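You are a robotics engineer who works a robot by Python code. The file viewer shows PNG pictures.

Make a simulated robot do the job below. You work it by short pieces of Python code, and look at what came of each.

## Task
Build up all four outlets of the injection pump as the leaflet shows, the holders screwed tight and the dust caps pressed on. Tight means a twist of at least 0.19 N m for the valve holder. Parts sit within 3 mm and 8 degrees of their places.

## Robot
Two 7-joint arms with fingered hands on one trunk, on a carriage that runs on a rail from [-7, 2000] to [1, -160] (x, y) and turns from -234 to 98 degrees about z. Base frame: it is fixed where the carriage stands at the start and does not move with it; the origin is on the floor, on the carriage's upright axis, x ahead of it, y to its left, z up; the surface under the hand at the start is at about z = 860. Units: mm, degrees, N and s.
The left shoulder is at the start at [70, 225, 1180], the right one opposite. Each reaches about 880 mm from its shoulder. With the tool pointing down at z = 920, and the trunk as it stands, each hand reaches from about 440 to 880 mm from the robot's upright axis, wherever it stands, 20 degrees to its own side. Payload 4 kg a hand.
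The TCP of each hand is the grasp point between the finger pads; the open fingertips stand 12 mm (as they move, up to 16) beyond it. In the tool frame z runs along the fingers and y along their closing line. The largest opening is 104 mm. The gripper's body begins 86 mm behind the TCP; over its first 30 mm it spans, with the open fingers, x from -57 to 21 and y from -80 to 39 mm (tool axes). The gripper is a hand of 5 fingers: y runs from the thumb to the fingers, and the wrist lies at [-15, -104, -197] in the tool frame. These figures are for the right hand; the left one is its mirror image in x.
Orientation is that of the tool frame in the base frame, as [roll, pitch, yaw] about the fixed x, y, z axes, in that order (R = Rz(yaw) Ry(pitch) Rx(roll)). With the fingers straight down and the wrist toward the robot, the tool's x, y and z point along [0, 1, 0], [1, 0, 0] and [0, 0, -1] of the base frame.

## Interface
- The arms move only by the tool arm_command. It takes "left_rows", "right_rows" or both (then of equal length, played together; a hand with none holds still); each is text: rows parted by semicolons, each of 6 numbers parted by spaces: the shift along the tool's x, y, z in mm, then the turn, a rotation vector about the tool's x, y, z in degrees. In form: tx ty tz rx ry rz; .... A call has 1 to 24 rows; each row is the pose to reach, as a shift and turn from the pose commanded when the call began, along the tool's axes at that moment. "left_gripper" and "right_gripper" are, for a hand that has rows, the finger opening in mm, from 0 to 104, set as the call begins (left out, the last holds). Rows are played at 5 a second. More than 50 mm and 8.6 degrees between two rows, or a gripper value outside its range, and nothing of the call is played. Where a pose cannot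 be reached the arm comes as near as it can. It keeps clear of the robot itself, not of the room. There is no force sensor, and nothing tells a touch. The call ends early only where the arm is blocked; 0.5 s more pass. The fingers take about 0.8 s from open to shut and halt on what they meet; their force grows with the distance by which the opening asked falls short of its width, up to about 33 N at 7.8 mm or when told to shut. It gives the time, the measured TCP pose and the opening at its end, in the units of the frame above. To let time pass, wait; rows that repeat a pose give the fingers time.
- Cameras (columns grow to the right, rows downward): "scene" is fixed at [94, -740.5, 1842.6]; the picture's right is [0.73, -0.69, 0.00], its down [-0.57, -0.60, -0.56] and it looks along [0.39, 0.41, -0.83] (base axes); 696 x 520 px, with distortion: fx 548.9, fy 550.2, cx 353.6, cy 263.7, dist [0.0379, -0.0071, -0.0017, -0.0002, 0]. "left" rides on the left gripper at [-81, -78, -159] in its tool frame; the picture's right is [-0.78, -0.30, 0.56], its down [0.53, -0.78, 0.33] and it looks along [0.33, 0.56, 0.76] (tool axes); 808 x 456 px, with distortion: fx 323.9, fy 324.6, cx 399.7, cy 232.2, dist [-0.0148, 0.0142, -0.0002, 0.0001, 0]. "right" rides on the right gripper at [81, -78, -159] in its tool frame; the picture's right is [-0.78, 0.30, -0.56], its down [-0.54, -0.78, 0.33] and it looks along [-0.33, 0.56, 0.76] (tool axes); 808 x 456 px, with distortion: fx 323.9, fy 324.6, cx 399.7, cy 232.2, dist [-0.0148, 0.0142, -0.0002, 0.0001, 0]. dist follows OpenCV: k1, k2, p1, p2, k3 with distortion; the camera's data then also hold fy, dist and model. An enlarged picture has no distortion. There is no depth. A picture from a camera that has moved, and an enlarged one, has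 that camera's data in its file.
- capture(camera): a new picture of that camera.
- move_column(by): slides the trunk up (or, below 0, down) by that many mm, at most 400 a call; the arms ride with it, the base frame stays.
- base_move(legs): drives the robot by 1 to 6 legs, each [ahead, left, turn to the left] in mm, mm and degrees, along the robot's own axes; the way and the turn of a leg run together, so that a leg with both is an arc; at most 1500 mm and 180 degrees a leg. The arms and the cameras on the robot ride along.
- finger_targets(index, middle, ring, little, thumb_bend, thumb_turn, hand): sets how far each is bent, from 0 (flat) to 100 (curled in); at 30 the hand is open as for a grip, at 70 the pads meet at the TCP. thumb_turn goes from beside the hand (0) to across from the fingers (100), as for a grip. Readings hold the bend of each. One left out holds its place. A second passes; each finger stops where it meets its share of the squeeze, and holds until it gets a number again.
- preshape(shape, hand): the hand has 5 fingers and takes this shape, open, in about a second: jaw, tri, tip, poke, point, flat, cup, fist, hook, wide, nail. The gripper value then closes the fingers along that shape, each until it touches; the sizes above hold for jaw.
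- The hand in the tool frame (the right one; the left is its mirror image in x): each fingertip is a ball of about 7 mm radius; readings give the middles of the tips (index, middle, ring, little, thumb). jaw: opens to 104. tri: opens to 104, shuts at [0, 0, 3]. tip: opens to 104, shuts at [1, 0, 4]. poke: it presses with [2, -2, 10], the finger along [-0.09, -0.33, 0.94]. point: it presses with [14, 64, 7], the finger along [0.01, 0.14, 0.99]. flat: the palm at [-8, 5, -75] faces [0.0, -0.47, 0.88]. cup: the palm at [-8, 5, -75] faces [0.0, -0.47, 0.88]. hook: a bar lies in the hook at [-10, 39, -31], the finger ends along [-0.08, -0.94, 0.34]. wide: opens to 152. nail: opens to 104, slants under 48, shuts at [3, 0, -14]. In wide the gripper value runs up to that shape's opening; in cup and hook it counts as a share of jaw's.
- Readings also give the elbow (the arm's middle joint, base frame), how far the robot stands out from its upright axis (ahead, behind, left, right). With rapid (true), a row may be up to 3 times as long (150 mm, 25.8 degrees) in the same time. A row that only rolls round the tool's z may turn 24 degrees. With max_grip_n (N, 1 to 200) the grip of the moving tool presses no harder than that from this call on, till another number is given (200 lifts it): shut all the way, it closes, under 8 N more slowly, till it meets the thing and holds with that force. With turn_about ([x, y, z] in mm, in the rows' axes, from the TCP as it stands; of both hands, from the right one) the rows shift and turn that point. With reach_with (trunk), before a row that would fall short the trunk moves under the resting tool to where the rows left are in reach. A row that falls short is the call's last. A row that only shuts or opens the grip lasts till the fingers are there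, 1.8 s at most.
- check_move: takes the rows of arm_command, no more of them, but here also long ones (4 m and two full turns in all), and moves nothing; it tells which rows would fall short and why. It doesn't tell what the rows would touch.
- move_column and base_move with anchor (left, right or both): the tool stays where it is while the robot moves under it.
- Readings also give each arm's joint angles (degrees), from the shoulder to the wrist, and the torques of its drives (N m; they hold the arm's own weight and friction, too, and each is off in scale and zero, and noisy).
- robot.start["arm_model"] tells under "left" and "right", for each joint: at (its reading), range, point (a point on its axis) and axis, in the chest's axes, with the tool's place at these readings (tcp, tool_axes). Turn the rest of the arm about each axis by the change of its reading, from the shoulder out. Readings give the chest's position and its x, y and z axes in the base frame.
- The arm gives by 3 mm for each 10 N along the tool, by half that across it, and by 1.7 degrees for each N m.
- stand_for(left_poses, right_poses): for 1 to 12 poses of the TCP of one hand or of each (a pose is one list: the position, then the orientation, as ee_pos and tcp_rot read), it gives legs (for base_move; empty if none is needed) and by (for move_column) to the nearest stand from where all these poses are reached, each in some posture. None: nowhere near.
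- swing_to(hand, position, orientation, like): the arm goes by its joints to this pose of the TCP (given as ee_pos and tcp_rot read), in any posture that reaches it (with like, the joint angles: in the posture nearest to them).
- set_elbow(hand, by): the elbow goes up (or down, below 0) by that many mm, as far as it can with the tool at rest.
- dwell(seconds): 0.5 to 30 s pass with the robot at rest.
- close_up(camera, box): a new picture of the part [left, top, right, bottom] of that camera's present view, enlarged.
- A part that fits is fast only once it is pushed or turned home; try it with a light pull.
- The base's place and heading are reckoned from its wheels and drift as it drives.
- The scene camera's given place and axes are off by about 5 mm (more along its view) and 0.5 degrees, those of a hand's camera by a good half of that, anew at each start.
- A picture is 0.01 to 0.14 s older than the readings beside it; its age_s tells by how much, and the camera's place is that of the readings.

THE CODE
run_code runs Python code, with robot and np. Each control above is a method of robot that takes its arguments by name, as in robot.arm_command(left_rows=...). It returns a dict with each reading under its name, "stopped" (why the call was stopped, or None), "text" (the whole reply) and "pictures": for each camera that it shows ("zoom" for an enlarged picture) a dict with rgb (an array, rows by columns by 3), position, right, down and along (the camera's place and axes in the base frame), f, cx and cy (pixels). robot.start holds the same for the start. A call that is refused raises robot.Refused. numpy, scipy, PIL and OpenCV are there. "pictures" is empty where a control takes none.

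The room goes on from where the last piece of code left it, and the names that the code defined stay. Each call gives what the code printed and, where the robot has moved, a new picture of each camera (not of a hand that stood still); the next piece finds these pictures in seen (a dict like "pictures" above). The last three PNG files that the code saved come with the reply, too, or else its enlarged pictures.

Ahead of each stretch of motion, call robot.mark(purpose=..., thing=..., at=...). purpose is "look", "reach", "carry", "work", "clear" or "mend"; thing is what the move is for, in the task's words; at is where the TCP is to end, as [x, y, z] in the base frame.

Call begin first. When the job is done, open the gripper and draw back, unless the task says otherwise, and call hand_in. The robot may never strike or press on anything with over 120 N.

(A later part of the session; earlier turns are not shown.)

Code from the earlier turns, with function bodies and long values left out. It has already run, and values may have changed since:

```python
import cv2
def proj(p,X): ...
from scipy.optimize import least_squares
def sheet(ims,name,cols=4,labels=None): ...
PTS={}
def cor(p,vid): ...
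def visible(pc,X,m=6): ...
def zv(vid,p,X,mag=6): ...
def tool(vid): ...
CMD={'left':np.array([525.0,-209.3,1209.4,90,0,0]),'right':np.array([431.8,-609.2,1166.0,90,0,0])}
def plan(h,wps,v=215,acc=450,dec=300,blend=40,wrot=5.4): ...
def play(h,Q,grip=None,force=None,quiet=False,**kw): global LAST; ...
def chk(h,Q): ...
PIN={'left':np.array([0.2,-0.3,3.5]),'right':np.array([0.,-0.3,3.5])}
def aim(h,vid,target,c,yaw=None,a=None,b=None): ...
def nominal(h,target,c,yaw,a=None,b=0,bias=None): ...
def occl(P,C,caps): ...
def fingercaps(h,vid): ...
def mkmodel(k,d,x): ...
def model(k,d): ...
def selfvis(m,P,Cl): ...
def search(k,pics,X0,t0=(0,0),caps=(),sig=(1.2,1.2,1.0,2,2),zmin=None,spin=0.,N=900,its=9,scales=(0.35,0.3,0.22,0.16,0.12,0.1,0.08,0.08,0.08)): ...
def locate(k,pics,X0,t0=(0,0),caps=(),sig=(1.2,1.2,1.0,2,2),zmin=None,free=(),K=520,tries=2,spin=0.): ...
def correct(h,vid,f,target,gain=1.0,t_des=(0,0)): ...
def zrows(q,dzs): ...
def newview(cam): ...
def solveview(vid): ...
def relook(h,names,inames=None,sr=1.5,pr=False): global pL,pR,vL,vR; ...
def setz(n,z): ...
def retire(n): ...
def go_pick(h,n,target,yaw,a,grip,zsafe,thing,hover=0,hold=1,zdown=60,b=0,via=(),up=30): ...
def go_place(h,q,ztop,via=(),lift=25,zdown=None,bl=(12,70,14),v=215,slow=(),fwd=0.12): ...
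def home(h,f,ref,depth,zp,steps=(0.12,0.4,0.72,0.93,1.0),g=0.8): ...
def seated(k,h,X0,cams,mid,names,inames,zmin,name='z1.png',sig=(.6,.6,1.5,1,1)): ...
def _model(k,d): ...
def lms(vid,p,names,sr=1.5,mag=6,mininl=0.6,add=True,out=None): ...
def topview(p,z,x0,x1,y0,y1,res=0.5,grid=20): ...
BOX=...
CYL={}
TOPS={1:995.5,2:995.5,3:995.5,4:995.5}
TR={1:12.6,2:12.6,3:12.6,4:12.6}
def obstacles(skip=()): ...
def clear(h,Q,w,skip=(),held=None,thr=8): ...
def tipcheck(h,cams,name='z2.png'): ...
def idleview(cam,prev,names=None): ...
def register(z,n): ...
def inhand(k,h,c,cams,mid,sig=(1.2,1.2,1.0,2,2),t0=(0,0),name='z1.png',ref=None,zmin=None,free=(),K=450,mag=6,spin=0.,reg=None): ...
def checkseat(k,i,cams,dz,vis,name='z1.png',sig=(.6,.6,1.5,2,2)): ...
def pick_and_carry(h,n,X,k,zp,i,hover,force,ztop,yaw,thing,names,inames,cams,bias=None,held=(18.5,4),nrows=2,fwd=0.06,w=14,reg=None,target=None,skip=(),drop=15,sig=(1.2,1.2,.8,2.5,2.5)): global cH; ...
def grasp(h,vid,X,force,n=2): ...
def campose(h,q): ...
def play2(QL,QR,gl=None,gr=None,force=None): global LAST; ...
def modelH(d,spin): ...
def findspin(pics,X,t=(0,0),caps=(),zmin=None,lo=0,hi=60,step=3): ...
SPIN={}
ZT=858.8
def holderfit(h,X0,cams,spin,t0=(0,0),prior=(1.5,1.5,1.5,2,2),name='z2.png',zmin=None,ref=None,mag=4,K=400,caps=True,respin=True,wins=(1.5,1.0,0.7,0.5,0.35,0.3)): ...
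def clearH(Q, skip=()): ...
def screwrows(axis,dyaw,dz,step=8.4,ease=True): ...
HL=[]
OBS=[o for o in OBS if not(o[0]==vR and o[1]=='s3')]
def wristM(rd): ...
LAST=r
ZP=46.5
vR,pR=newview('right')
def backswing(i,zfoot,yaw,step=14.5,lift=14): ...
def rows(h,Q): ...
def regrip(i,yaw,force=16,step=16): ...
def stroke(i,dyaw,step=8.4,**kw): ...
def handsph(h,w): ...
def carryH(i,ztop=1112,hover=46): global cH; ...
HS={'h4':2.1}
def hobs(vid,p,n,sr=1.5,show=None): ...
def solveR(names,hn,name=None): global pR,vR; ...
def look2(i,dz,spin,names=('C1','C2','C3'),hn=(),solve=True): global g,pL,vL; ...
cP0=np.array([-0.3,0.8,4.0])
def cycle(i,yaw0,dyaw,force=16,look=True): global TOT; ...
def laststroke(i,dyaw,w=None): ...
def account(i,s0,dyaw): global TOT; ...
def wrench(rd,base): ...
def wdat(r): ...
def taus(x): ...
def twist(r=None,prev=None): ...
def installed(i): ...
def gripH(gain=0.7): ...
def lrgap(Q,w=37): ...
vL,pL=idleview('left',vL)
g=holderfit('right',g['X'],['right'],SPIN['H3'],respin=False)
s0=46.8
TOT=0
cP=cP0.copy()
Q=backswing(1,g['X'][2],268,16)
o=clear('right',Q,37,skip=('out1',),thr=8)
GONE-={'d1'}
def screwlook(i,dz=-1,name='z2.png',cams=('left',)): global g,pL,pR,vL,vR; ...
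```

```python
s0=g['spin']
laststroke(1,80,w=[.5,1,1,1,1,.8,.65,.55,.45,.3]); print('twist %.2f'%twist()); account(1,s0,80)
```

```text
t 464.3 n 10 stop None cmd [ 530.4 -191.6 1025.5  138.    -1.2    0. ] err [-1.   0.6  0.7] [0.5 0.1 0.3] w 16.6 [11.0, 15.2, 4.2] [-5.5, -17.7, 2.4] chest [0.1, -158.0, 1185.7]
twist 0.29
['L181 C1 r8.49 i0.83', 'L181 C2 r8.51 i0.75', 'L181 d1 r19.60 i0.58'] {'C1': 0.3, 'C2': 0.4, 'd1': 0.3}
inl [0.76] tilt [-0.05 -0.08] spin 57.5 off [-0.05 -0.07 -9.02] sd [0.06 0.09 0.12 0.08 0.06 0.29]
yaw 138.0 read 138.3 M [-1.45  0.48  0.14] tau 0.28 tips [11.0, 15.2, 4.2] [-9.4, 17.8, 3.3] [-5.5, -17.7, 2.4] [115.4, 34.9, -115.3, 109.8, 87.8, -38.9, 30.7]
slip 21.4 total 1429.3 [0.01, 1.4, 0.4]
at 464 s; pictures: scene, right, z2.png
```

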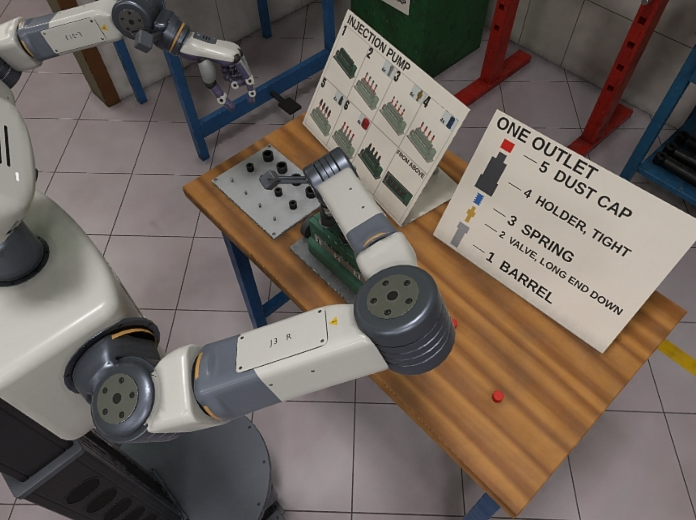

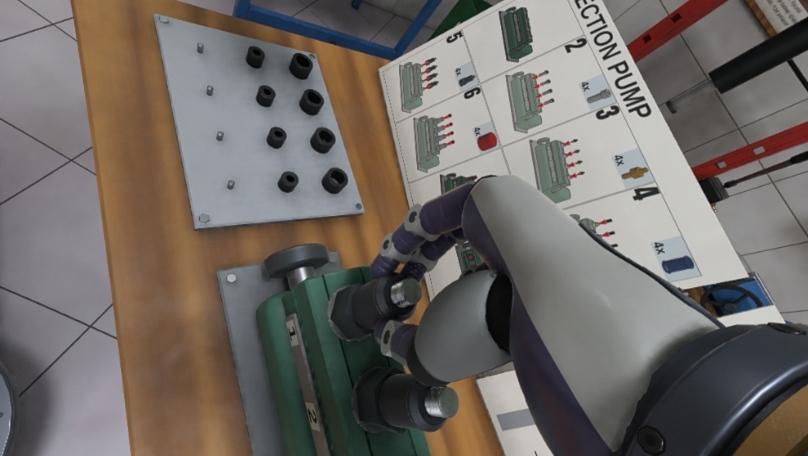

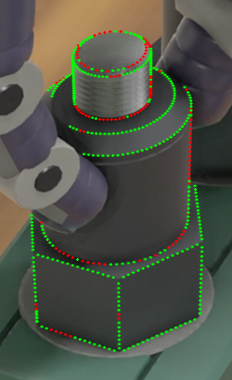

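```python
s0=g['spin']
Q=screwrows(PTS['o1'],-10,0,5); Q=np.vstack([CMD['right'],Q])
r=play('right',Q,grip=0,force=30); print('twist %.2f'%twist()); account(1,s0,10)
```

```text
t 465.6 n 4 stop None cmd [ 530.3 -191.5 1025.5  128.    -1.2    0. ] err [-1.3 -0.7  0. ] [ 0.1 -0.   0.6] w 16.1 [10.3, 16.3, 4.3] [-4.2, -16.9, 2.5] chest [0.3, -157.5, 1185.5]
twist 0.24
['L183 C1 r8.48 i0.83', 'L183 C2 r8.51 i0.76', 'L183 d1 r19.57 i0.47'] {'C1': 0.4, 'C2': 0.2, 'd1': 0.1}
inl [0.75] tilt [-0.01 -0.13] spin 46.4 off [-0.01  0.02 -8.95] sd [0.05 0.09 0.12 0.08 0.05 0.26]
yaw 128.0 read 128.6 M [-1.22  0.89 -0.12] tau 0.25 tips [10.3, 16.3, 4.3] [-7.4, 16.8, 3.0] [-4.2, -16.9, 2.5] [117.9, 33.1, -117.4, 112.2, 78.7, -41.8, 48.9]
slip -1.2 total 1440.5 [0.06, 1.39, 0.44]
at 466 s; pictures: scene, right, z2.png
```

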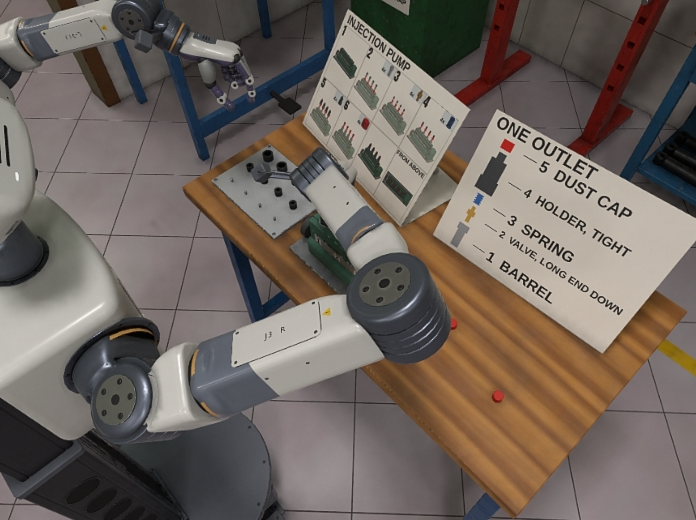

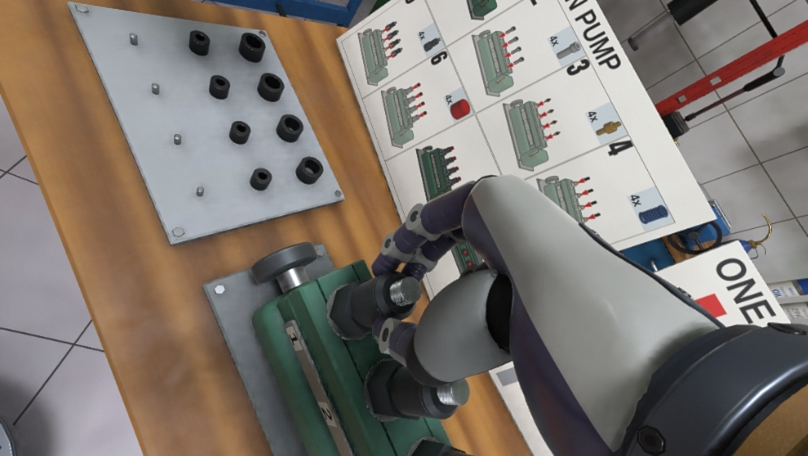

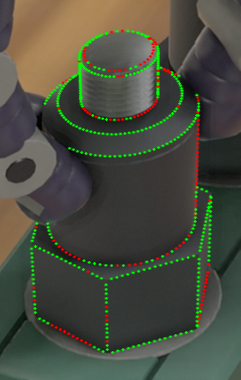

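```python
s0=g['spin']
Q=screwrows(PTS['o1'],-10,0,5)
r=play('right',Q); print('twist %.2f'%twist()); account(1,s0,10)
```

```text
t 466.7 n 3 stop None cmd [ 530.3 -191.3 1025.5  118.    -1.2    0. ] err [ 1.1 -2.9  0.9] [ 0.3 -0.2  0.4] w 16.1 [10.9, 17.2, 4.0] [-5.2, -16.0, 2.0] chest [0.6, -157.8, 1185.4]
twist 0.22
['L185 C1 r8.49 i0.74', 'L185 C2 r8.53 i0.72', 'L185 d1 r19.62 i0.52'] {'C1': 0.1, 'C2': 0.5, 'd1': 0.4}
inl [0.72] tilt [-0.01 -0.15] spin 46.4 off [ 0.01  0.   -9.13] sd [0.05 0.09 0.12 0.07 0.05 0.25]
yaw 118.0 read 118.4 M [-1.12  1.55 -0.44] tau 0.28 tips [10.9, 17.2, 4.0] [-12.8, 12.4, 1.9] [-5.2, -16.0, 2.0] [118.4, 31.4, -117.2, 114.0, 71.8, -47.6, 64.8]
slip 10.0 total 1440.4 [0.12, 1.84, 0.58]
at 467 s; pictures: scene, right, z2.png
```

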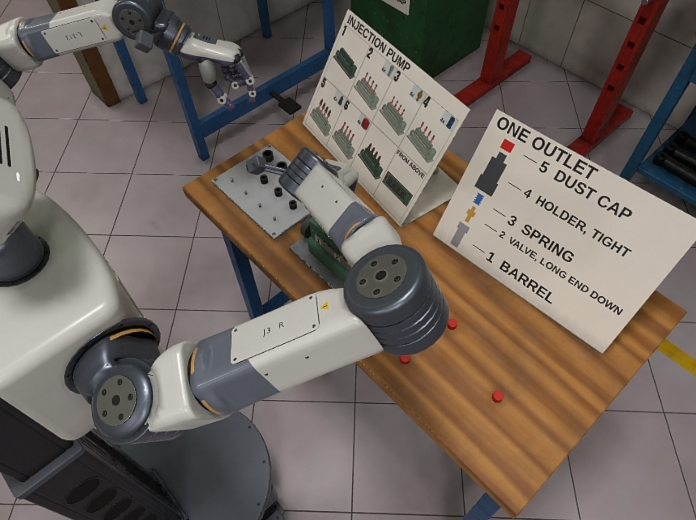

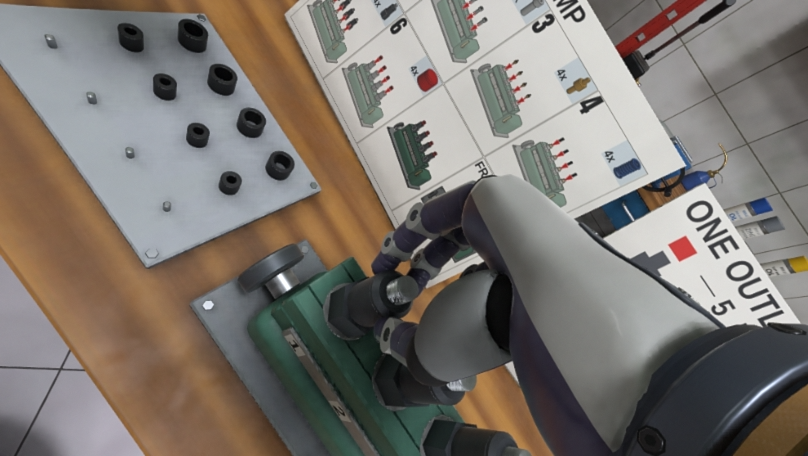

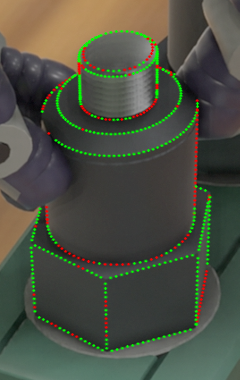

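```python
installed(1); print(SPIN,HS)
def goHolder(i,yaw):
    q=nominal('right',np.r_[PTS['o%d'%i][:2],PTS['o%d'%i][2]-9.45+ZP],cP,yaw,a=-1.2,b=0,bias=np.zeros(3))
    w0=CMD['right'].copy(); w0[2]=1076; w2=q.copy(); w2[2]=1076
    Q=plan('right',[w0,w2,q],blend=[22,22]); Q=np.vstack([CMD['right'],Q]); t=chk('right',Q); assert t.startswith('every'),t
    clear('right',Q,38,thr=7); return Q
Q=goHolder(3,150); print(Q)
```

```text
{'H1': np.float64(21.785950169631047), 'H2': np.float64(36.05747488149888), 'H3': np.float64(50.289667054954066), 'H4': np.float64(50.32464523403818)} {'h4': 2.1, 'h3': 10.0, 'h2': 18.3, 'h1': np.float64(46.37880137531906)}
clearance: ['out1-ttip 5.0@0.0', 'out2-idip 3.9@10.0', 'out3-ttip 5.0@9.0']
[[ 530.3 -191.3 1025.5  118.    -1.2    0. ]
 [ 530.3 -191.3 1035.   118.    -1.2    0. ]
 [ 530.3 -192.  1061.   118.2   -1.2    0. ]
 [ 530.4 -216.4 1076.   124.9   -1.2    0. ]
 [ 530.5 -244.3 1076.   132.5   -1.2    0. ]
 [ 530.7 -272.1 1076.   140.2   -1.2    0. ]
 [ 530.8 -298.4 1073.4  147.4   -1.2    0. ]
 [ 530.8 -307.9 1049.1  150.    -1.2    0. ]
 [ 530.8 -307.9 1031.6  150.    -1.2    0. ]
 [ 530.8 -307.9 1025.1  150.    -1.2    0. ]]
at 467 s; pictures: scene
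```

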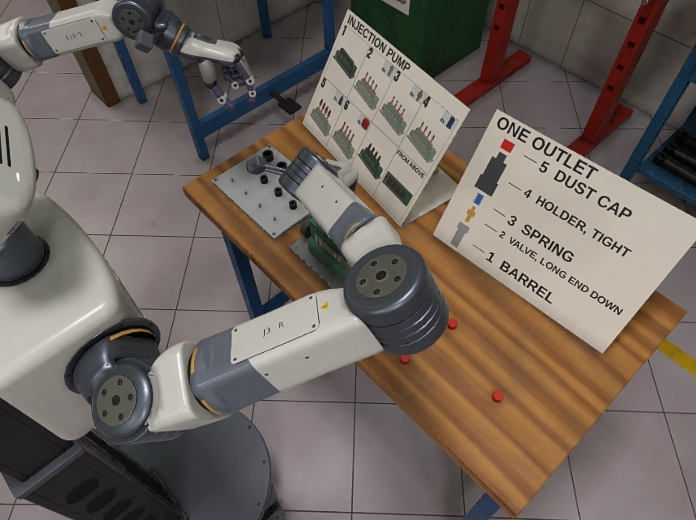

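```python
Q=goHolder(3,142)
robot.mark(purpose='reach',thing='valve holder',at=Q[-1,:3].tolist())
r=play('right',Q,grip=38)
assert np.abs(np.array(r['right_ee_pos'])-CMD['right'][:3]).max()<3.2
robot.mark(purpose='work',thing='valve holder',at=CMD['right'][:3].tolist())
r=play('right',[CMD['right']],grip=0,force=24); print(r['right_fingertips'])
def spinlook(i,s,cams=('left',)):
    global vL,pL,vR,pR,g
    vL,pL=idleview('left',vL); OBS[:]=[o for o in OBS if o[0]!=vL]; lms(vL,pL,['C1','C2','d1'],sr=1.2,mininl=0.35); solveview(vL)
    solveR([n for n in ('C1','C2') if n not in GONE],[n for n in ('h1','h2','h3','h4') if n!='h%d'%i and visible(cor(newview('right')[1],newview('right')[0]),PTS[n]-[0,0,35],40)])
    G=[holderfit('right',PTS['o%d'%i]+[0,0,-9.45],[c],s,ref=PTS['o%d'%i],respin=False,prior=(.4,.4,.5,.2,.2),name='z%d.png'%(k+1)) for k,c in enumerate(cams)]
    return G
G=spinlook(3,10,('right',))
```

```text
clearance: ['out1-ttip 5.0@0.0', 'out3-ttip 5.0@8.0']
t 470.1 n 9 stop None cmd [ 530.8 -307.8 1025.1  142.    -1.2    0. ] err [0.5 1.4 1.2] [ 0.2 -0.   0.2] w 39.7 [8.6, 26.1, 3.7] [0.4, -27.3, 3.4] chest [0.3, -157.0, 1186.4]
t 471.5 n 1 stop None cmd [ 530.8 -307.8 1025.1  142.    -1.2    0. ] err [0.3 0.9 0.9] [0.1 0.1 0.1] w 21.6 [9.0, 16.7, 4.1] [0.0, -18.9, 2.9] chest [0.2, -157.3, 1186.4]
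[[9.0, 16.7, 4.1], [-9.0, 15.5, 3.3], [-24.7, -7.4, -57.3], [-36.3, -7.7, -63.9], [0.0, -18.9, 2.9]]
['h1 i0.89', 'h2 i0.91', 'h4 i0.82'] {'h1m': 0.4, 'h2m': 0.1, 'h4m': 0.0} true-cmd [1.3 0.9 1.6]
inl [0.84] tilt [-0.01 -0.1 ] spin 9.9 off [-0.02 -0.03 -9.38] sd [0.09 0.06 0.19 0.06 0.08 0.25]
at 471 s; pictures: scene, right, z1.png
```

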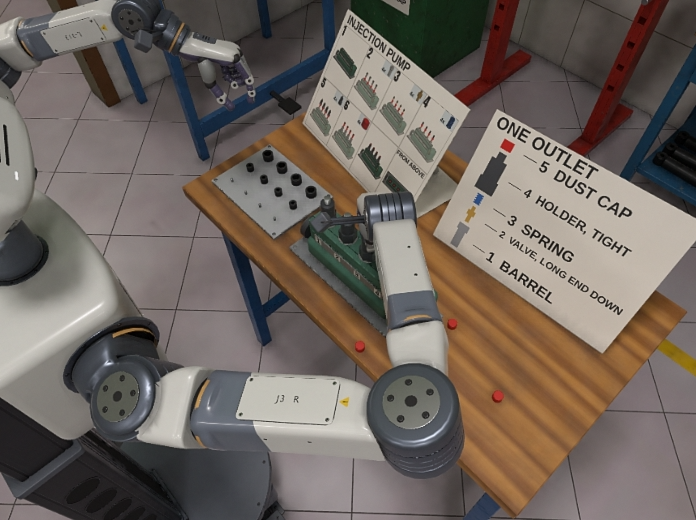

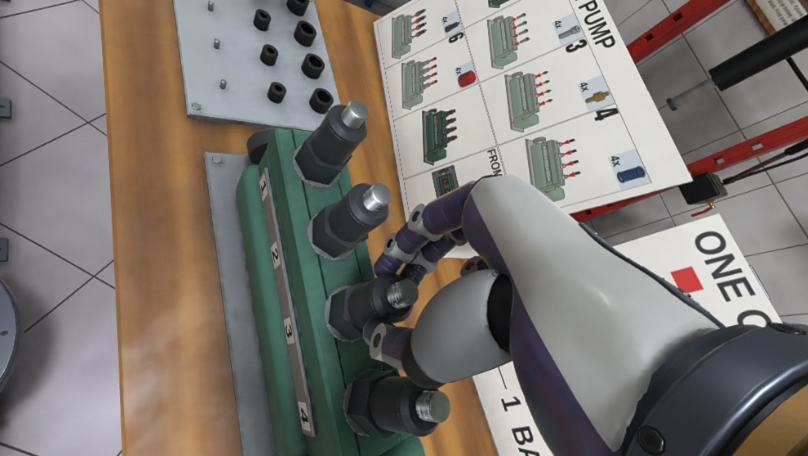

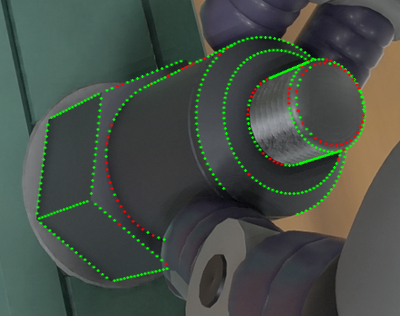

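```python
def pullup(i):
    r=play('right',screwrows(PTS['o%d'%i],-18,0,6)); print('twist %.2f'%twist(),r['right_fingertips'][1])
    Q=screwrows(PTS['o%d'%i],-10,0,5); Q=np.vstack([CMD['right'],Q])
    r=play('right',Q,grip=0,force=30); print('twist %.2f'%twist(),r['right_fingertips'][1])
pullup(3)
G=spinlook(3,6.5,('right',))
```

```text
t 472.7 n 4 stop None cmd [ 530.6 -307.5 1025.1  124.    -1.2    0. ] err [-0.2  1.1  0.7] [ 0.1 -0.   0.4] w 17.8 [8.7, 15.1, 4.6] [-6.5, -18.5, 2.0] chest [0.2, -156.3, 1183.3]
twist 0.23 [-8.6, 15.8, 4.2]
t 473.9 n 4 stop None cmd [ 530.6 -307.4 1025.1  114.    -1.2    0. ] err [-0.2  2.5  1.7] [0.2 0.1 0.3] w 16.5 [8.3, 15.3, 4.0] [-6.1, -18.1, 1.9] chest [0.5, -156.1, 1183.8]
twist 0.28 [-9.9, 14.6, 2.9]
['h1 i0.91', 'h2 i0.88', 'h4 i0.58'] {'h1m': 1.4, 'h2m': 2.2, 'h4m': 10.1} true-cmd [0.8 1.2 1.3]
inl [0.86] tilt [-0.06 -0.09] spin 9.5 off [-0.56 -0.04 -9.5 ] sd [0.09 0.05 0.18 0.05 0.08 0.18]
at 474 s; pictures: scene, right, z1.png
```

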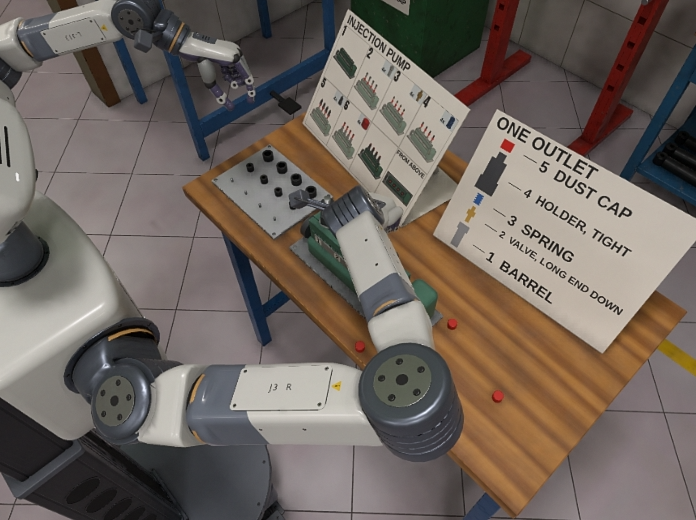

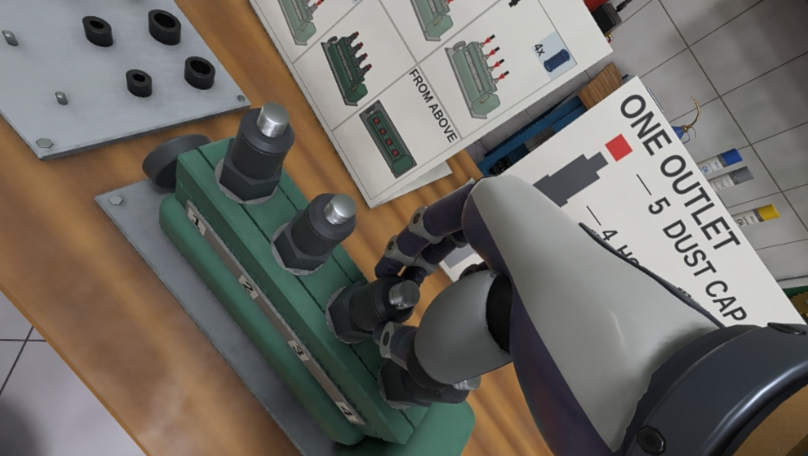

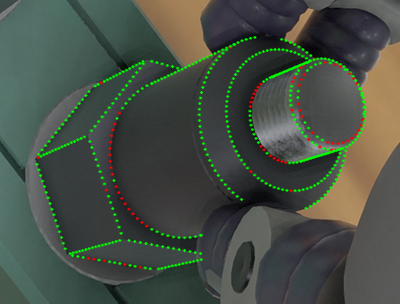

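```python
def hexpose(i,yaw): return nominal('right',np.r_[PTS['o%d'%i][:2],PTS['o%d'%i][2]-9.45+15.0],cP,yaw,a=-1.2,b=0,bias=np.array([0.3,1.0,0.8]))
for j in (1,2,3,4): CYL['hex%d'%j]=(PTS['o%d'%j][:2],18.5,974,997.7)
for yaw in (99.7,129.7):
    q=hexpose(3,yaw); Q=plan('right',[q]); print(yaw,q,chk('right',Q)[:30]); clear('right',Q,46,thr=10)
```

```text
99.7 [ 530.3 -308.1  992.8   99.7   -1.2    0. ] every row is in reach
right fi
clearance: ['ptop-ttip 7.2@5.0', 'nip4-cdip -0.6@5.0', 'hex3-itip 4.0@5.0', 'out3-cdip 7.7@5.0', 'out4-cdip 7.8@5.0']
129.7 [ 530.4 -308.6  992.8  129.7   -1.2    0. ] every row is in reach
right fi
clearance: ['ptop-ttip 6.9@5.0', 'hex2-idip 9.3@5.0', 'hex3-itip 3.7@5.0', 'out3-cdip 7.4@5.0']
at 474 s; pictures: scene
```

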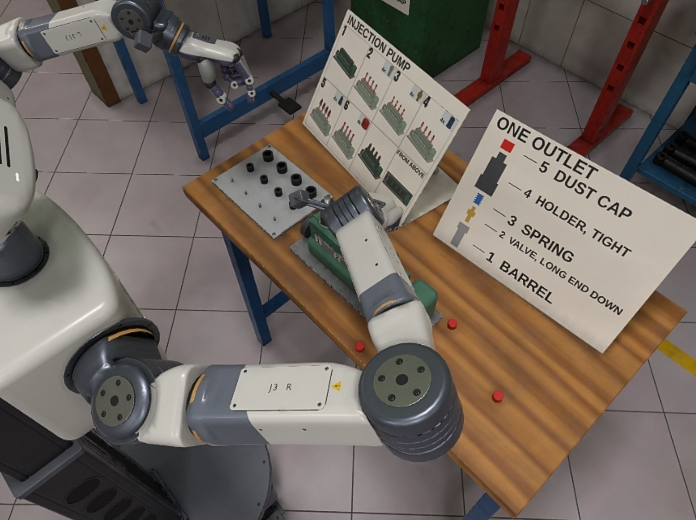

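```python
HS['h3']=9.7
ZC=9.8   # pinch height above the cap's rim
cC=np.array([-0.3,0.6,4.0]); PIN['right']=cC.copy()
import io,contextlib
def mingap(h,Q,w,skip=(),start=None):
    keep=CMD[h].copy()
    if start is not None: CMD[h]=start.copy()
    with contextlib.redirect_stdout(io.StringIO()): o=clear(h,Q,w,skip=skip,thr=60)
    CMD[h]=keep
    return min([(float(s.split()[1].split('@')[0]),s) for s in o]) if o else (60,'')
for n in ('C1','C2','C3','C4'):
    res=[]
    for yaw in range(70,215,15):
        q=nominal('right',np.r_[PTS[n][:2],ZT+ZC],cC,yaw,a=-1.2,b=0,bias=np.zeros(3)); s=q.copy(); s[2]+=100
        m=mingap('right',[q],30,skip=(n,'table'),start=s)
        ok=chk('right',[s,q]).startswith('every')
        res.append('%d:%s%s'%(yaw,m[1].split('@')[0],'' if ok else ' NO'))
    print(n,res)
```

```text
C1 ['70:lever-ipip 11.3', '85:lever-mpip 11.4', '100:lever-mpip 10.9', '115:lever-cprox 2.4', '130:lever-cprox -3.7', '145:lever-cprox -3.2', '160:lever-cmid 3.5', '175:lever-cdip 3.9', '190:lever-cdip 11.2', '205:gov-palm 13.6']
C2 ['70:pbase-itip 11.8', '85:gov-imcp 5.8', '100:gov-imcp -0.9', '115:gov-ipip -8.2', '130:gov-ipip -9.7', '145:gov-mpip -8.2', '160:gov-mprox -11.1', '175:gov-cmcp -11.5', '190:gov-cmcp -19.9', '205:gov-cprox -20.0']
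C3 ['70:nip4-cam -17.0', '85:out4-cam 3.9', '100:pbase-itip 19.6', '115:pbase-itip 13.6', '130:pbase-itip 8.0', '145:pbase-itip 3.9', '160:pbase-itip 3.2', '175:gov-ipip -2.7', '190:gov-ipip -4.5', '205:gov-mpip -2.7']
C4 ['70:', '85:', '100:', '115:', '130:', '145:', '160:', '175:', '190:', '205:']
at 474 s; pictures: scene
```

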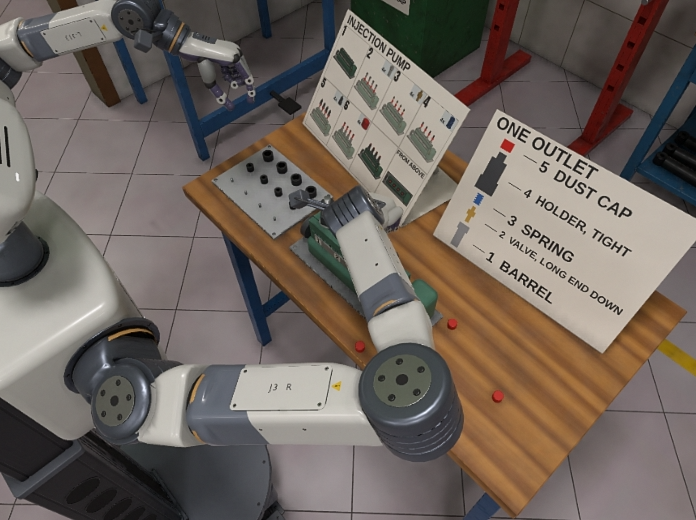

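```python
for n,yaws in (('C1',range(30,111,10)),('C2',range(20,81,10)),('C3',range(90,126,5))):
    for yaw in yaws:
        q=nominal('right',np.r_[PTS[n][:2],ZT+ZC],cC,yaw,a=-1.2,b=0,bias=np.zeros(3)); s=q.copy(); s[2]+=100
        keep=CMD['right'].copy(); ok=chk('right',[s,q]).startswith('every'); CMD['right']=s
        print(n,yaw,ok,end=' '); clear('right',[q],30,skip=(n,'table'),thr=25); CMD['right']=keep
def drawbox(z,keys):
    im=z['rgb'].copy()
    for k in keys:
        lo,hi=BOX[k]; V=np.array([[x,y,zz] for x in (lo[0],hi[0]) for y in (lo[1],hi[1]) for zz in (lo[2],hi[2])],float); uv=proj(z,V)
        for a in range(8):
            for b in (1,2,4):
                if not a&b: cv2.line(im,tuple(uv[a].round().astype(int)),tuple(uv[a+b].round().astype(int)),(255,255,0),1,cv2.LINE_AA)
    return im
_,pS=newview('scene')
sheet([drawbox(zv(vL,pL,np.array([482,-430,910.]),5),['lever','gov']),drawbox(zv('S',pS,np.array([482,-430,910.]),5),['lever','gov'])],'z1.png',2)
```

```text
C1 30 True clearance: ['pbase-idip 24.0@1.0', 'lever-ipip 19.8@0.8']
C1 40 True clearance: ['pbase-idip 21.1@1.0', 'lever-ipip 15.9@0.8']
C1 50 True clearance: ['pbase-idip 18.9@1.0', 'lever-ipip 12.8@0.8']
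C1 60 True clearance: ['pbase-idip 17.5@1.0', 'gov-ipip 23.6@0.6', 'lever-ipip 10.8@0.8']
C1 70 True clearance: ['pbase-idip 16.9@1.0', 'gov-ipip 22.5@0.6', 'lever-ipip 11.3@0.8']
C1 80 True clearance: ['pbase-idip 17.0@1.0', 'gov-ipip 22.4@0.6', 'lever-mpip 12.6@0.8']
C1 90 True clearance: ['pbase-idip 17.9@1.0', 'gov-mpip 23.4@0.6', 'lever-mpip 10.5@0.8']
C1 100 True clearance: ['pbase-mdip 17.0@1.0', 'gov-mpip 22.2@0.6', 'lever-mpip 10.9@0.8']
C1 110 True clearance: ['pbase-mdip 16.9@1.0', 'gov-cmcp 16.2@1.0', 'lever-cprox 5.0@1.0']
C2 20 True clearance: ['pbase-ttip 5.4@1.0', 'gov-palm 11.7@1.0', 'lever-tbase2 5.1@1.0', 'nip4-cam -18.0@1.0', 'hex4-cam 17.0@1.0', 'out3-cam 21.2@1.0', 'out4-cam -15.2@1.0']
C2 30 True clearance: ['pbase-ttip 9.0@1.0', 'gov-palm 13.3@1.0', 'lever-tbase2 11.6@1.0', 'nip4-cam 3.3@1.0', 'hex4-cam 20.6@1.0', 'out3-cam 23.4@1.0', 'out4-cam -1.3@1.0']
C2 40 True clearance: ['pbase-ttip 12.3@1.0', 'gov-palm 14.9@1.0', 'lever-tbase2 18.2@1.0', 'out4-cam 19.3@1.0']
C2 50 True clearance: ['pbase-ttip 15.6@1.0', 'gov-palm 16.4@1.0', 'lever-tbase2 24.7@1.0']
C2 60 True clearance: ['pbase-itip 15.8@1.0', 'gov-imcp 17.2@1.0']
C2 70 True clearance: ['pbase-itip 11.8@1.0', 'gov-imcp 12.7@1.0']
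C2 80 True clearance: ['pbase-itip 7.9@1.0', 'gov-imcp 8.1@1.0']
C3 90 True clearance: ['pbase-itip 23.5@1.0', 'gov-tbase2 16.8@1.0', 'nip4-cam 19.8@1.0', 'out4-cam 14.1@1.0']
C3 95 True clearance: ['pbase-itip 21.6@1.0', 'gov-tbase2 20.5@1.0', 'out4-cam 24.7@1.0']
C3 100 True clearance: ['pbase-itip 19.6@1.0', 'gov-palm 21.4@1.0']
C3 105 True clearance: ['pbase-itip 17.6@1.0', 'gov-palm 22.3@1.0']
C3 110 True clearance: ['pbase-itip 15.6@1.0', 'gov-palm 23.0@1.0']
C3 115 True clearance: ['pbase-itip 13.6@1.0', 'gov-palm 23.8@1.0']
C3 120 True clearance: ['pbase-itip 11.6@1.0', 'gov-imcp 22.6@1.0']
C3 125 True clearance: ['pbase-itip 9.7@1.0', 'gov-imcp 20.4@1.0']
at 474 s; pictures: scene, z1.png
```

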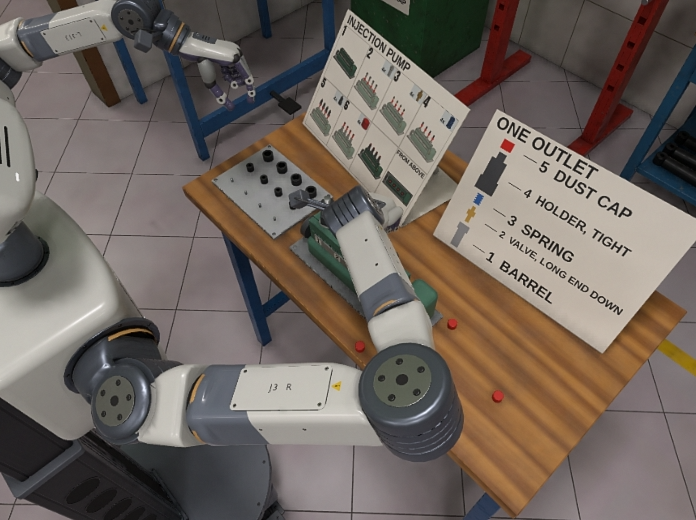

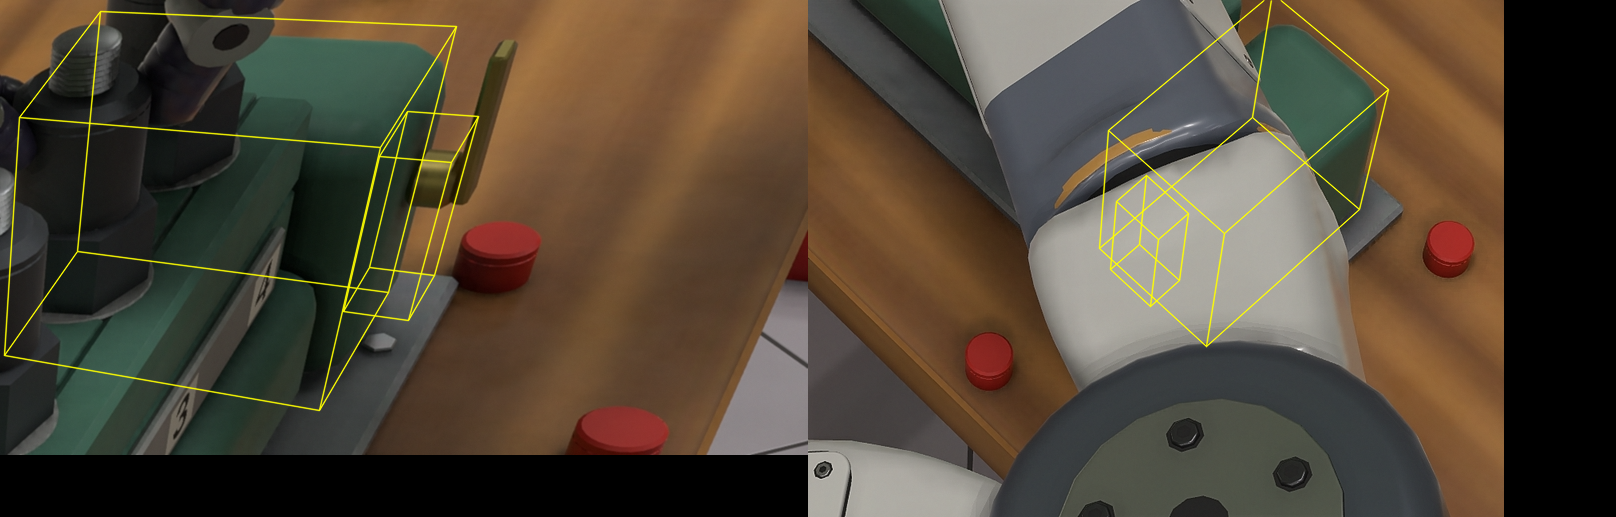

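```python
zl=zv(vL,pL,np.array([482,-430,910.]),5)
def tri_(obs,X0):
    s=least_squares(lambda X:np.concatenate([(proj(p,X)[0]-np.array(uv))/sg for p,uv,sg in obs]),X0); return s.x,s.fun
top=[(zl,(507,43),4),(cor(pR,'R112'),(450,64),1.5),(cor(pR,'R115'),(219,192),1.5),(cor(pR,'R137'),(515,70),1.5),(cor(pR,'R165'),(42,93),1.5),(cor(pR,'R140'),(140,148),1.5)]
print(tri_(top,np.array([470,-425,970.])))
hub=[(zl,(462,180),4),(cor(pR,'R112'),(411,118),1.5),(cor(pR,'R137'),(477,110),1.5)]
print(tri_(hub,np.array([470,-425,930.])))
```

```text
(array([ 470.7, -429. ,  970.9]), array([ 0.5,  1.1,  0.7,  0.4, -0.2, -0.4,  0.4, -0.1, -0. ,  0.3,  0.1, -0.6]))
(array([ 474. , -432.8,  926.9]), array([-0.7, -0.6, -0.4, -0.9, -0.5,  0.5]))
at 474 s; pictures: 1819_zoom.png
```

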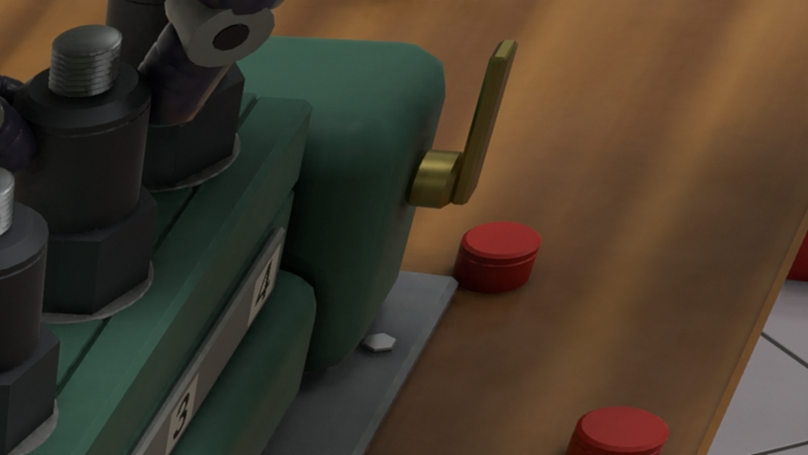

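```python
BOX['lever']=([468,-438,915],[490,-420,973])
for n,yaws in (('C1',range(0,101,10)),('C2',range(40,81,5))):
    for yaw in yaws:
        q=nominal('right',np.r_[PTS[n][:2],ZT+ZC],cC,yaw,a=-1.2,b=0,bias=np.zeros(3)); s=q.copy(); s[2]+=130
        keep=CMD['right'].copy(); ok=chk('right',[s,q]).startswith('every'); CMD['right']=s
        print(n,yaw,ok,end=' '); clear('right',np.linspace(s,q,5)[1:],28,skip=(n,'table'),thr=25); CMD['right']=keep
```

```text
C1 0 True clearance: ['nip3-cam -7.3@4.0', 'hex3-cam 17.6@4.0', 'out3-cam -10.2@4.0', 'out4-cam 20.4@4.0']
C1 10 True clearance: ['lever-imcp 23.4@3.4', 'nip3-cam 10.2@4.0', 'hex3-cam 23.6@4.0', 'out3-cam 5.0@4.0']
C1 20 True clearance: ['lever-ipip 18.7@2.0']
C1 30 True clearance: ['pbase-idip 24.5@4.0', 'lever-ipip 14.1@2.0']
C1 40 True clearance: ['pbase-idip 21.7@4.0', 'lever-ipip 10.3@2.0']
C1 50 True clearance: ['pbase-idip 19.6@4.0', 'lever-ipip 7.6@2.0']
C1 60 True clearance: ['pbase-idip 18.2@4.0', 'gov-ipip 24.2@2.4', 'lever-ipip 7.6@2.0']
C1 70 True clearance: ['pbase-idip 17.6@4.0', 'gov-ipip 23.1@2.4', 'lever-mpip 10.4@2.0']
C1 80 True clearance: ['pbase-idip 17.8@4.0', 'gov-ipip 23.1@2.4', 'lever-mpip 7.4@2.0']
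C1 90 True clearance: ['pbase-idip 18.8@4.0', 'gov-mpip 24.1@2.4', 'lever-mpip 7.2@2.0']
C1 100 True clearance: ['pbase-mdip 17.8@4.0', 'gov-cmcp 22.4@4.0', 'lever-cmcp 3.5@3.6']
C2 40 True clearance: ['pbase-ttip 11.8@4.0', 'gov-palm 14.9@4.0', 'lever-tbase2 10.1@3.6', 'out4-cam 19.3@4.0']
C2 45 True clearance: ['pbase-ttip 13.4@4.0', 'gov-palm 15.7@4.0', 'lever-palm 13.4@4.0']
C2 50 True clearance: ['pbase-ttip 15.0@4.0', 'gov-palm 16.4@4.0', 'lever-palm 14.3@4.0']
C2 55 True clearance: ['pbase-ttip 16.5@4.0', 'gov-palm 17.1@4.0', 'lever-palm 15.3@4.0']
C2 60 True clearance: ['pbase-itip 15.3@4.0', 'gov-imcp 17.2@3.8', 'lever-palm 16.3@4.0']
C2 65 True clearance: ['pbase-itip 13.4@4.0', 'gov-imcp 15.0@3.8', 'lever-palm 17.2@4.0']
C2 70 True clearance: ['pbase-itip 11.4@4.0', 'gov-imcp 12.7@3.8', 'lever-palm 18.2@4.0']
C2 75 True clearance: ['pbase-itip 9.5@4.0', 'gov-imcp 10.4@3.8', 'lever-palm 19.1@4.0']
C2 80 True clearance: ['pbase-itip 7.7@4.0', 'gov-imcp 8.1@3.8', 'lever-palm 20.1@4.0']
at 474 s; pictures: scene
```

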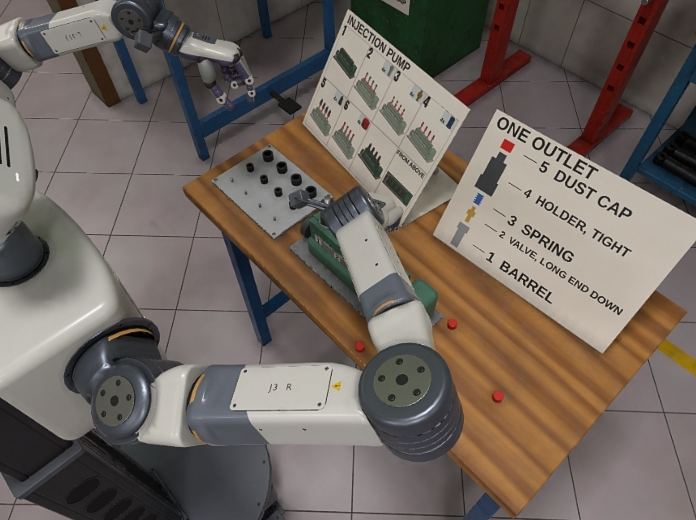

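```python
X=np.r_[PTS['C4'][:2],ZT+ZC]
Q=go_pick('right','C4',X+[0,0,0.4],125,-1.2,35,1092,'dust cap',zdown=55,up=50,hold=1,via=[[532,-430,1072,118,-1.2,0]]); o=clear('right',Q,35,thr=14); print(len(Q))
assert all(float(s.split()[1].split('@')[0])>2 for s in o)
robot.mark(purpose='reach',thing='dust cap',at=Q[-1,:3].tolist())
r=play('right',Q,grip=35,force=10)
def caplook(X0,cams=('right',),ref=None,sig=(1.2,1.2,.6,.3,.3),t0=(0,0),name='z1.png',zmin=None):
    pics=[zv(*{'left':(vL,pL),'right':(vR,pR),'scene':('S',pS)}[cm],np.array(X0)+[0,0,6],6 if cm!='scene' else 10) for cm in cams]
    f=locate('C',pics,np.array(X0,float),t0,caps=fingercaps('right',vR),sig=sig,zmin=zmin,K=380); f['pics']=pics
    with np.printoptions(precision=2): print(cams,'inl',f['inl'],'tilt',f['t'],'off',f['X']-(X0 if ref is None else ref),'sd',f['sd'][:5])
    sheet(f['ims'],name,len(cams)); return f
solveR(['C1','C2','C3'],[]); T,Rt=tool(vR); _,pS=newview('scene')
fc=caplook(PTS['C4']-[0,0,14.6]); print('cap in tool',Rt.T@(fc['X']+[0,0,ZC]-T))
```

```text
clearance: ['table-ttip 3.7@16.0', 'nip3-ttip 10.6@2.0', 'C4-ttip 7.8@15.6', 'out3-ttip 3.5@0.0']
16
t 478.2 n 16 stop None cmd [ 535.4 -650.2  873.4  125.    -1.2    0. ] err [-0.2  1.4 -0.6] [-0.3  0.2 -0. ] w 35.4 [8.8, 23.9, 3.6] [0.1, -25.5, 3.7] chest [-0.7, -156.6, 1182.7]
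['R191 C2 r8.45 i0.82', 'R191 C3 r8.42 i0.90'] {'C2': 0.8, 'C3': 1.8} true-cmd [0.2 1.8 1.1]
('right',) inl [0.99] tilt [-0.06  0.02] off [ 0.45 -0.05 -0.41] sd [0.14 0.04 0.2  0.12 0.13]
cap in tool [-1.8 -0.4  5.9]
at 478 s; pictures: scene, right, z1.png
```

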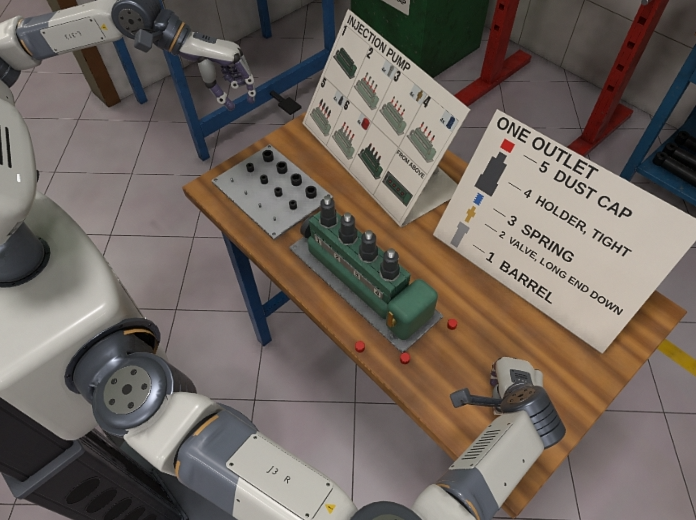

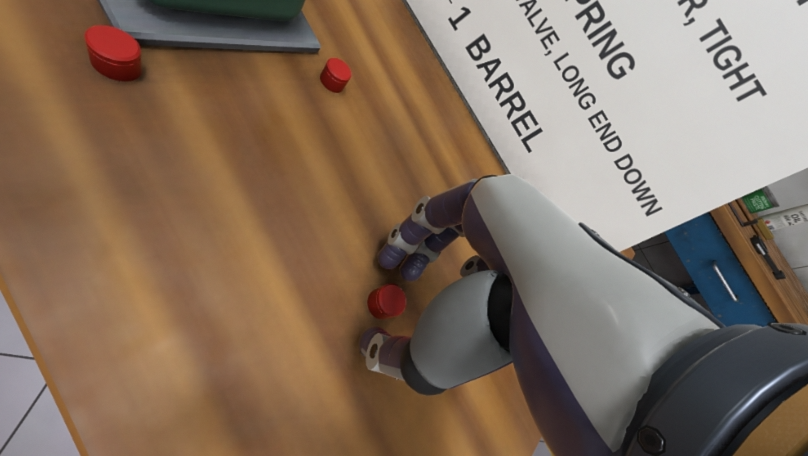

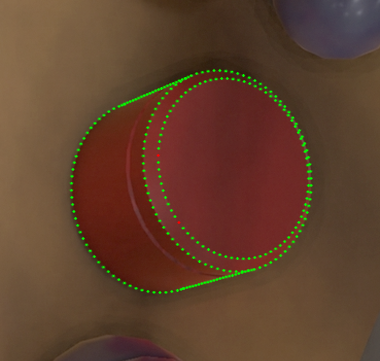

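```python
def gripC(fc,gain=0.75,force=10):
    q=aim('right',vR,fc['X']+[0,0,ZC],cC); d=q[:3]-CMD['right'][:3]
    if np.linalg.norm(d)<1.2: Q=[CMD['right']]
    else: q[:3]=CMD['right'][:3]+gain*d; Q=[q,q]
    r=play('right',Q,grip=0,force=force); print(r['right_fingertips'])
gripC(fc)
solveR(['C1','C2','C3'],[]); T,Rt=tool(vR)
fc=caplook(fc['X'],sig=(1.2,1.2,.6,2,2)); cH=Rt.T@(fc['X']-T); print('cap rim in tool',cH)
```

```text
t 479.0 n 2 stop None cmd [ 535.5 -651.5  871.9  125.    -1.2    0. ] err [0.2 2.5 2.5] [-0.2  0.1 -0. ] w 15.9 [9.8, 14.4, 3.7] [-0.4, -16.5, 3.0] chest [-0.6, -156.6, 1182.6]
[[9.8, 14.4, 3.7], [-8.5, 15.6, 3.9], [-24.8, -7.0, -56.1], [-37.2, -7.9, -62.0], [-0.4, -16.5, 3.0]]
['R192 C2 r8.47 i0.78', 'R192 C3 r8.46 i0.85'] {'C2': 1.0, 'C3': 0.4} true-cmd [0.6 1.7 1.8]
('right',) inl [0.97] tilt [-0.01 -0.33] off [ 0.07 -0.31  0.35] sd [0.17 0.06 0.21 0.26 0.28]
cap rim in tool [-0.6 -0.2 14.6]
at 479 s; pictures: scene, right, z1.png
```

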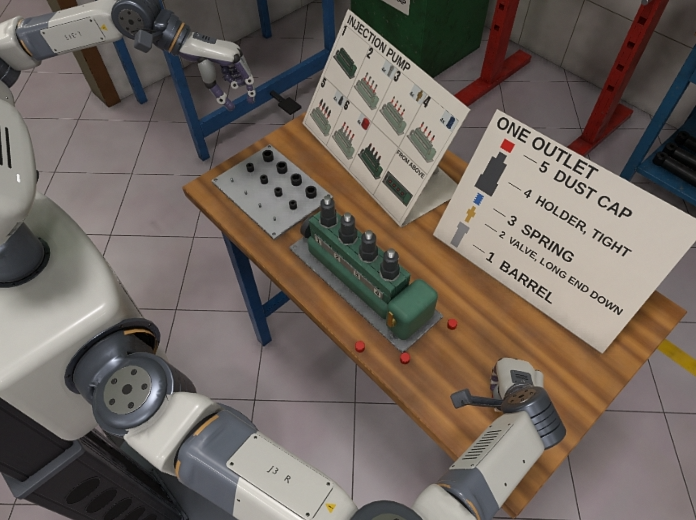

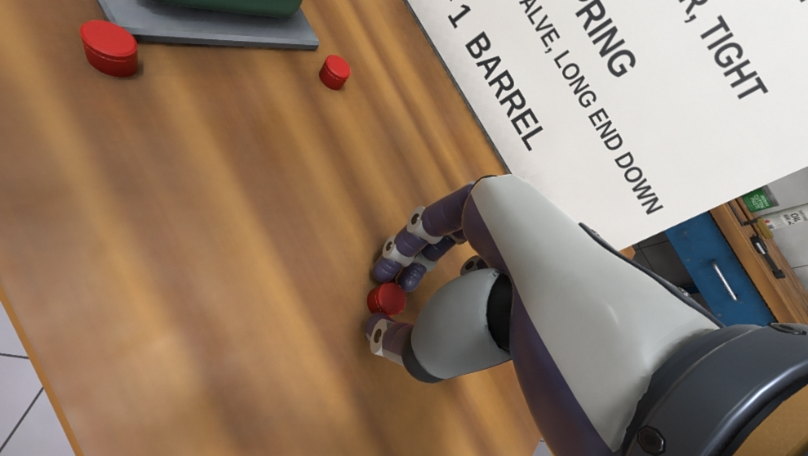

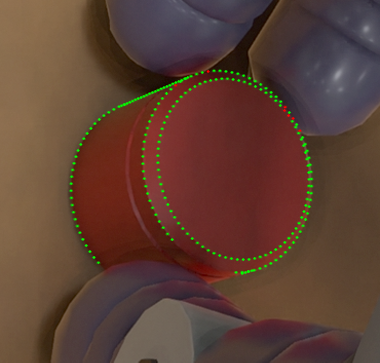

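```python
retire('C4')
def carryC(i,yaw=125,via=(),lift=50,fwd=0.45,ztop=1080,hover=4.5,bias=np.zeros(3),bl=(25,80,14)):
    q=nominal('right',PTS['h%d'%i]+[0,0,hover],cH,yaw,a=CMD['right'][4],b=CMD['right'][5],bias=bias)
    Q=go_place('right',q,ztop,lift=lift,bl=bl,fwd=fwd,via=via)
    o=clear('right',Q,14,held=(20,9.5),skip=('table',),thr=12); return Q,o
Q,o=carryC(4); Q=np.vstack([CMD['right'],Q]); print(Q)
```

```text
clearance: ['nip4-held -4.6@14.0', 'out4-held 9.4@14.0']
[[ 535.5 -651.5  871.9  125.    -1.2    0. ]
 [ 535.5 -651.5  881.5  125.    -1.2    0. ]
 [ 535.5 -650.8  907.   125.    -1.2    0. ]
 [ 535.2 -635.   942.2  125.    -1.2    0. ]
 [ 534.8 -609.3  973.7  125.    -1.2    0. ]
 [ 534.5 -583.6 1005.2  125.    -1.2    0. ]
 [ 534.1 -556.7 1035.8  125.    -1.2    0. ]
 [ 533.6 -524.2 1060.   125.    -1.2    0. ]
 [ 533.  -486.5 1074.9  125.    -1.2    0. ]
 [ 532.4 -447.3 1080.   125.    -1.2    0. ]
 [ 532.  -414.1 1080.   125.    -1.2    0. ]
 [ 531.6 -388.2 1080.   125.    -1.2    0. ]
 [ 531.3 -369.7 1077.7  125.    -1.2    0. ]
 [ 531.2 -365.  1067.5  125.    -1.2    0. ]
 [ 531.2 -364.9 1062.9  125.    -1.2    0. ]]
at 479 s; pictures: scene
```

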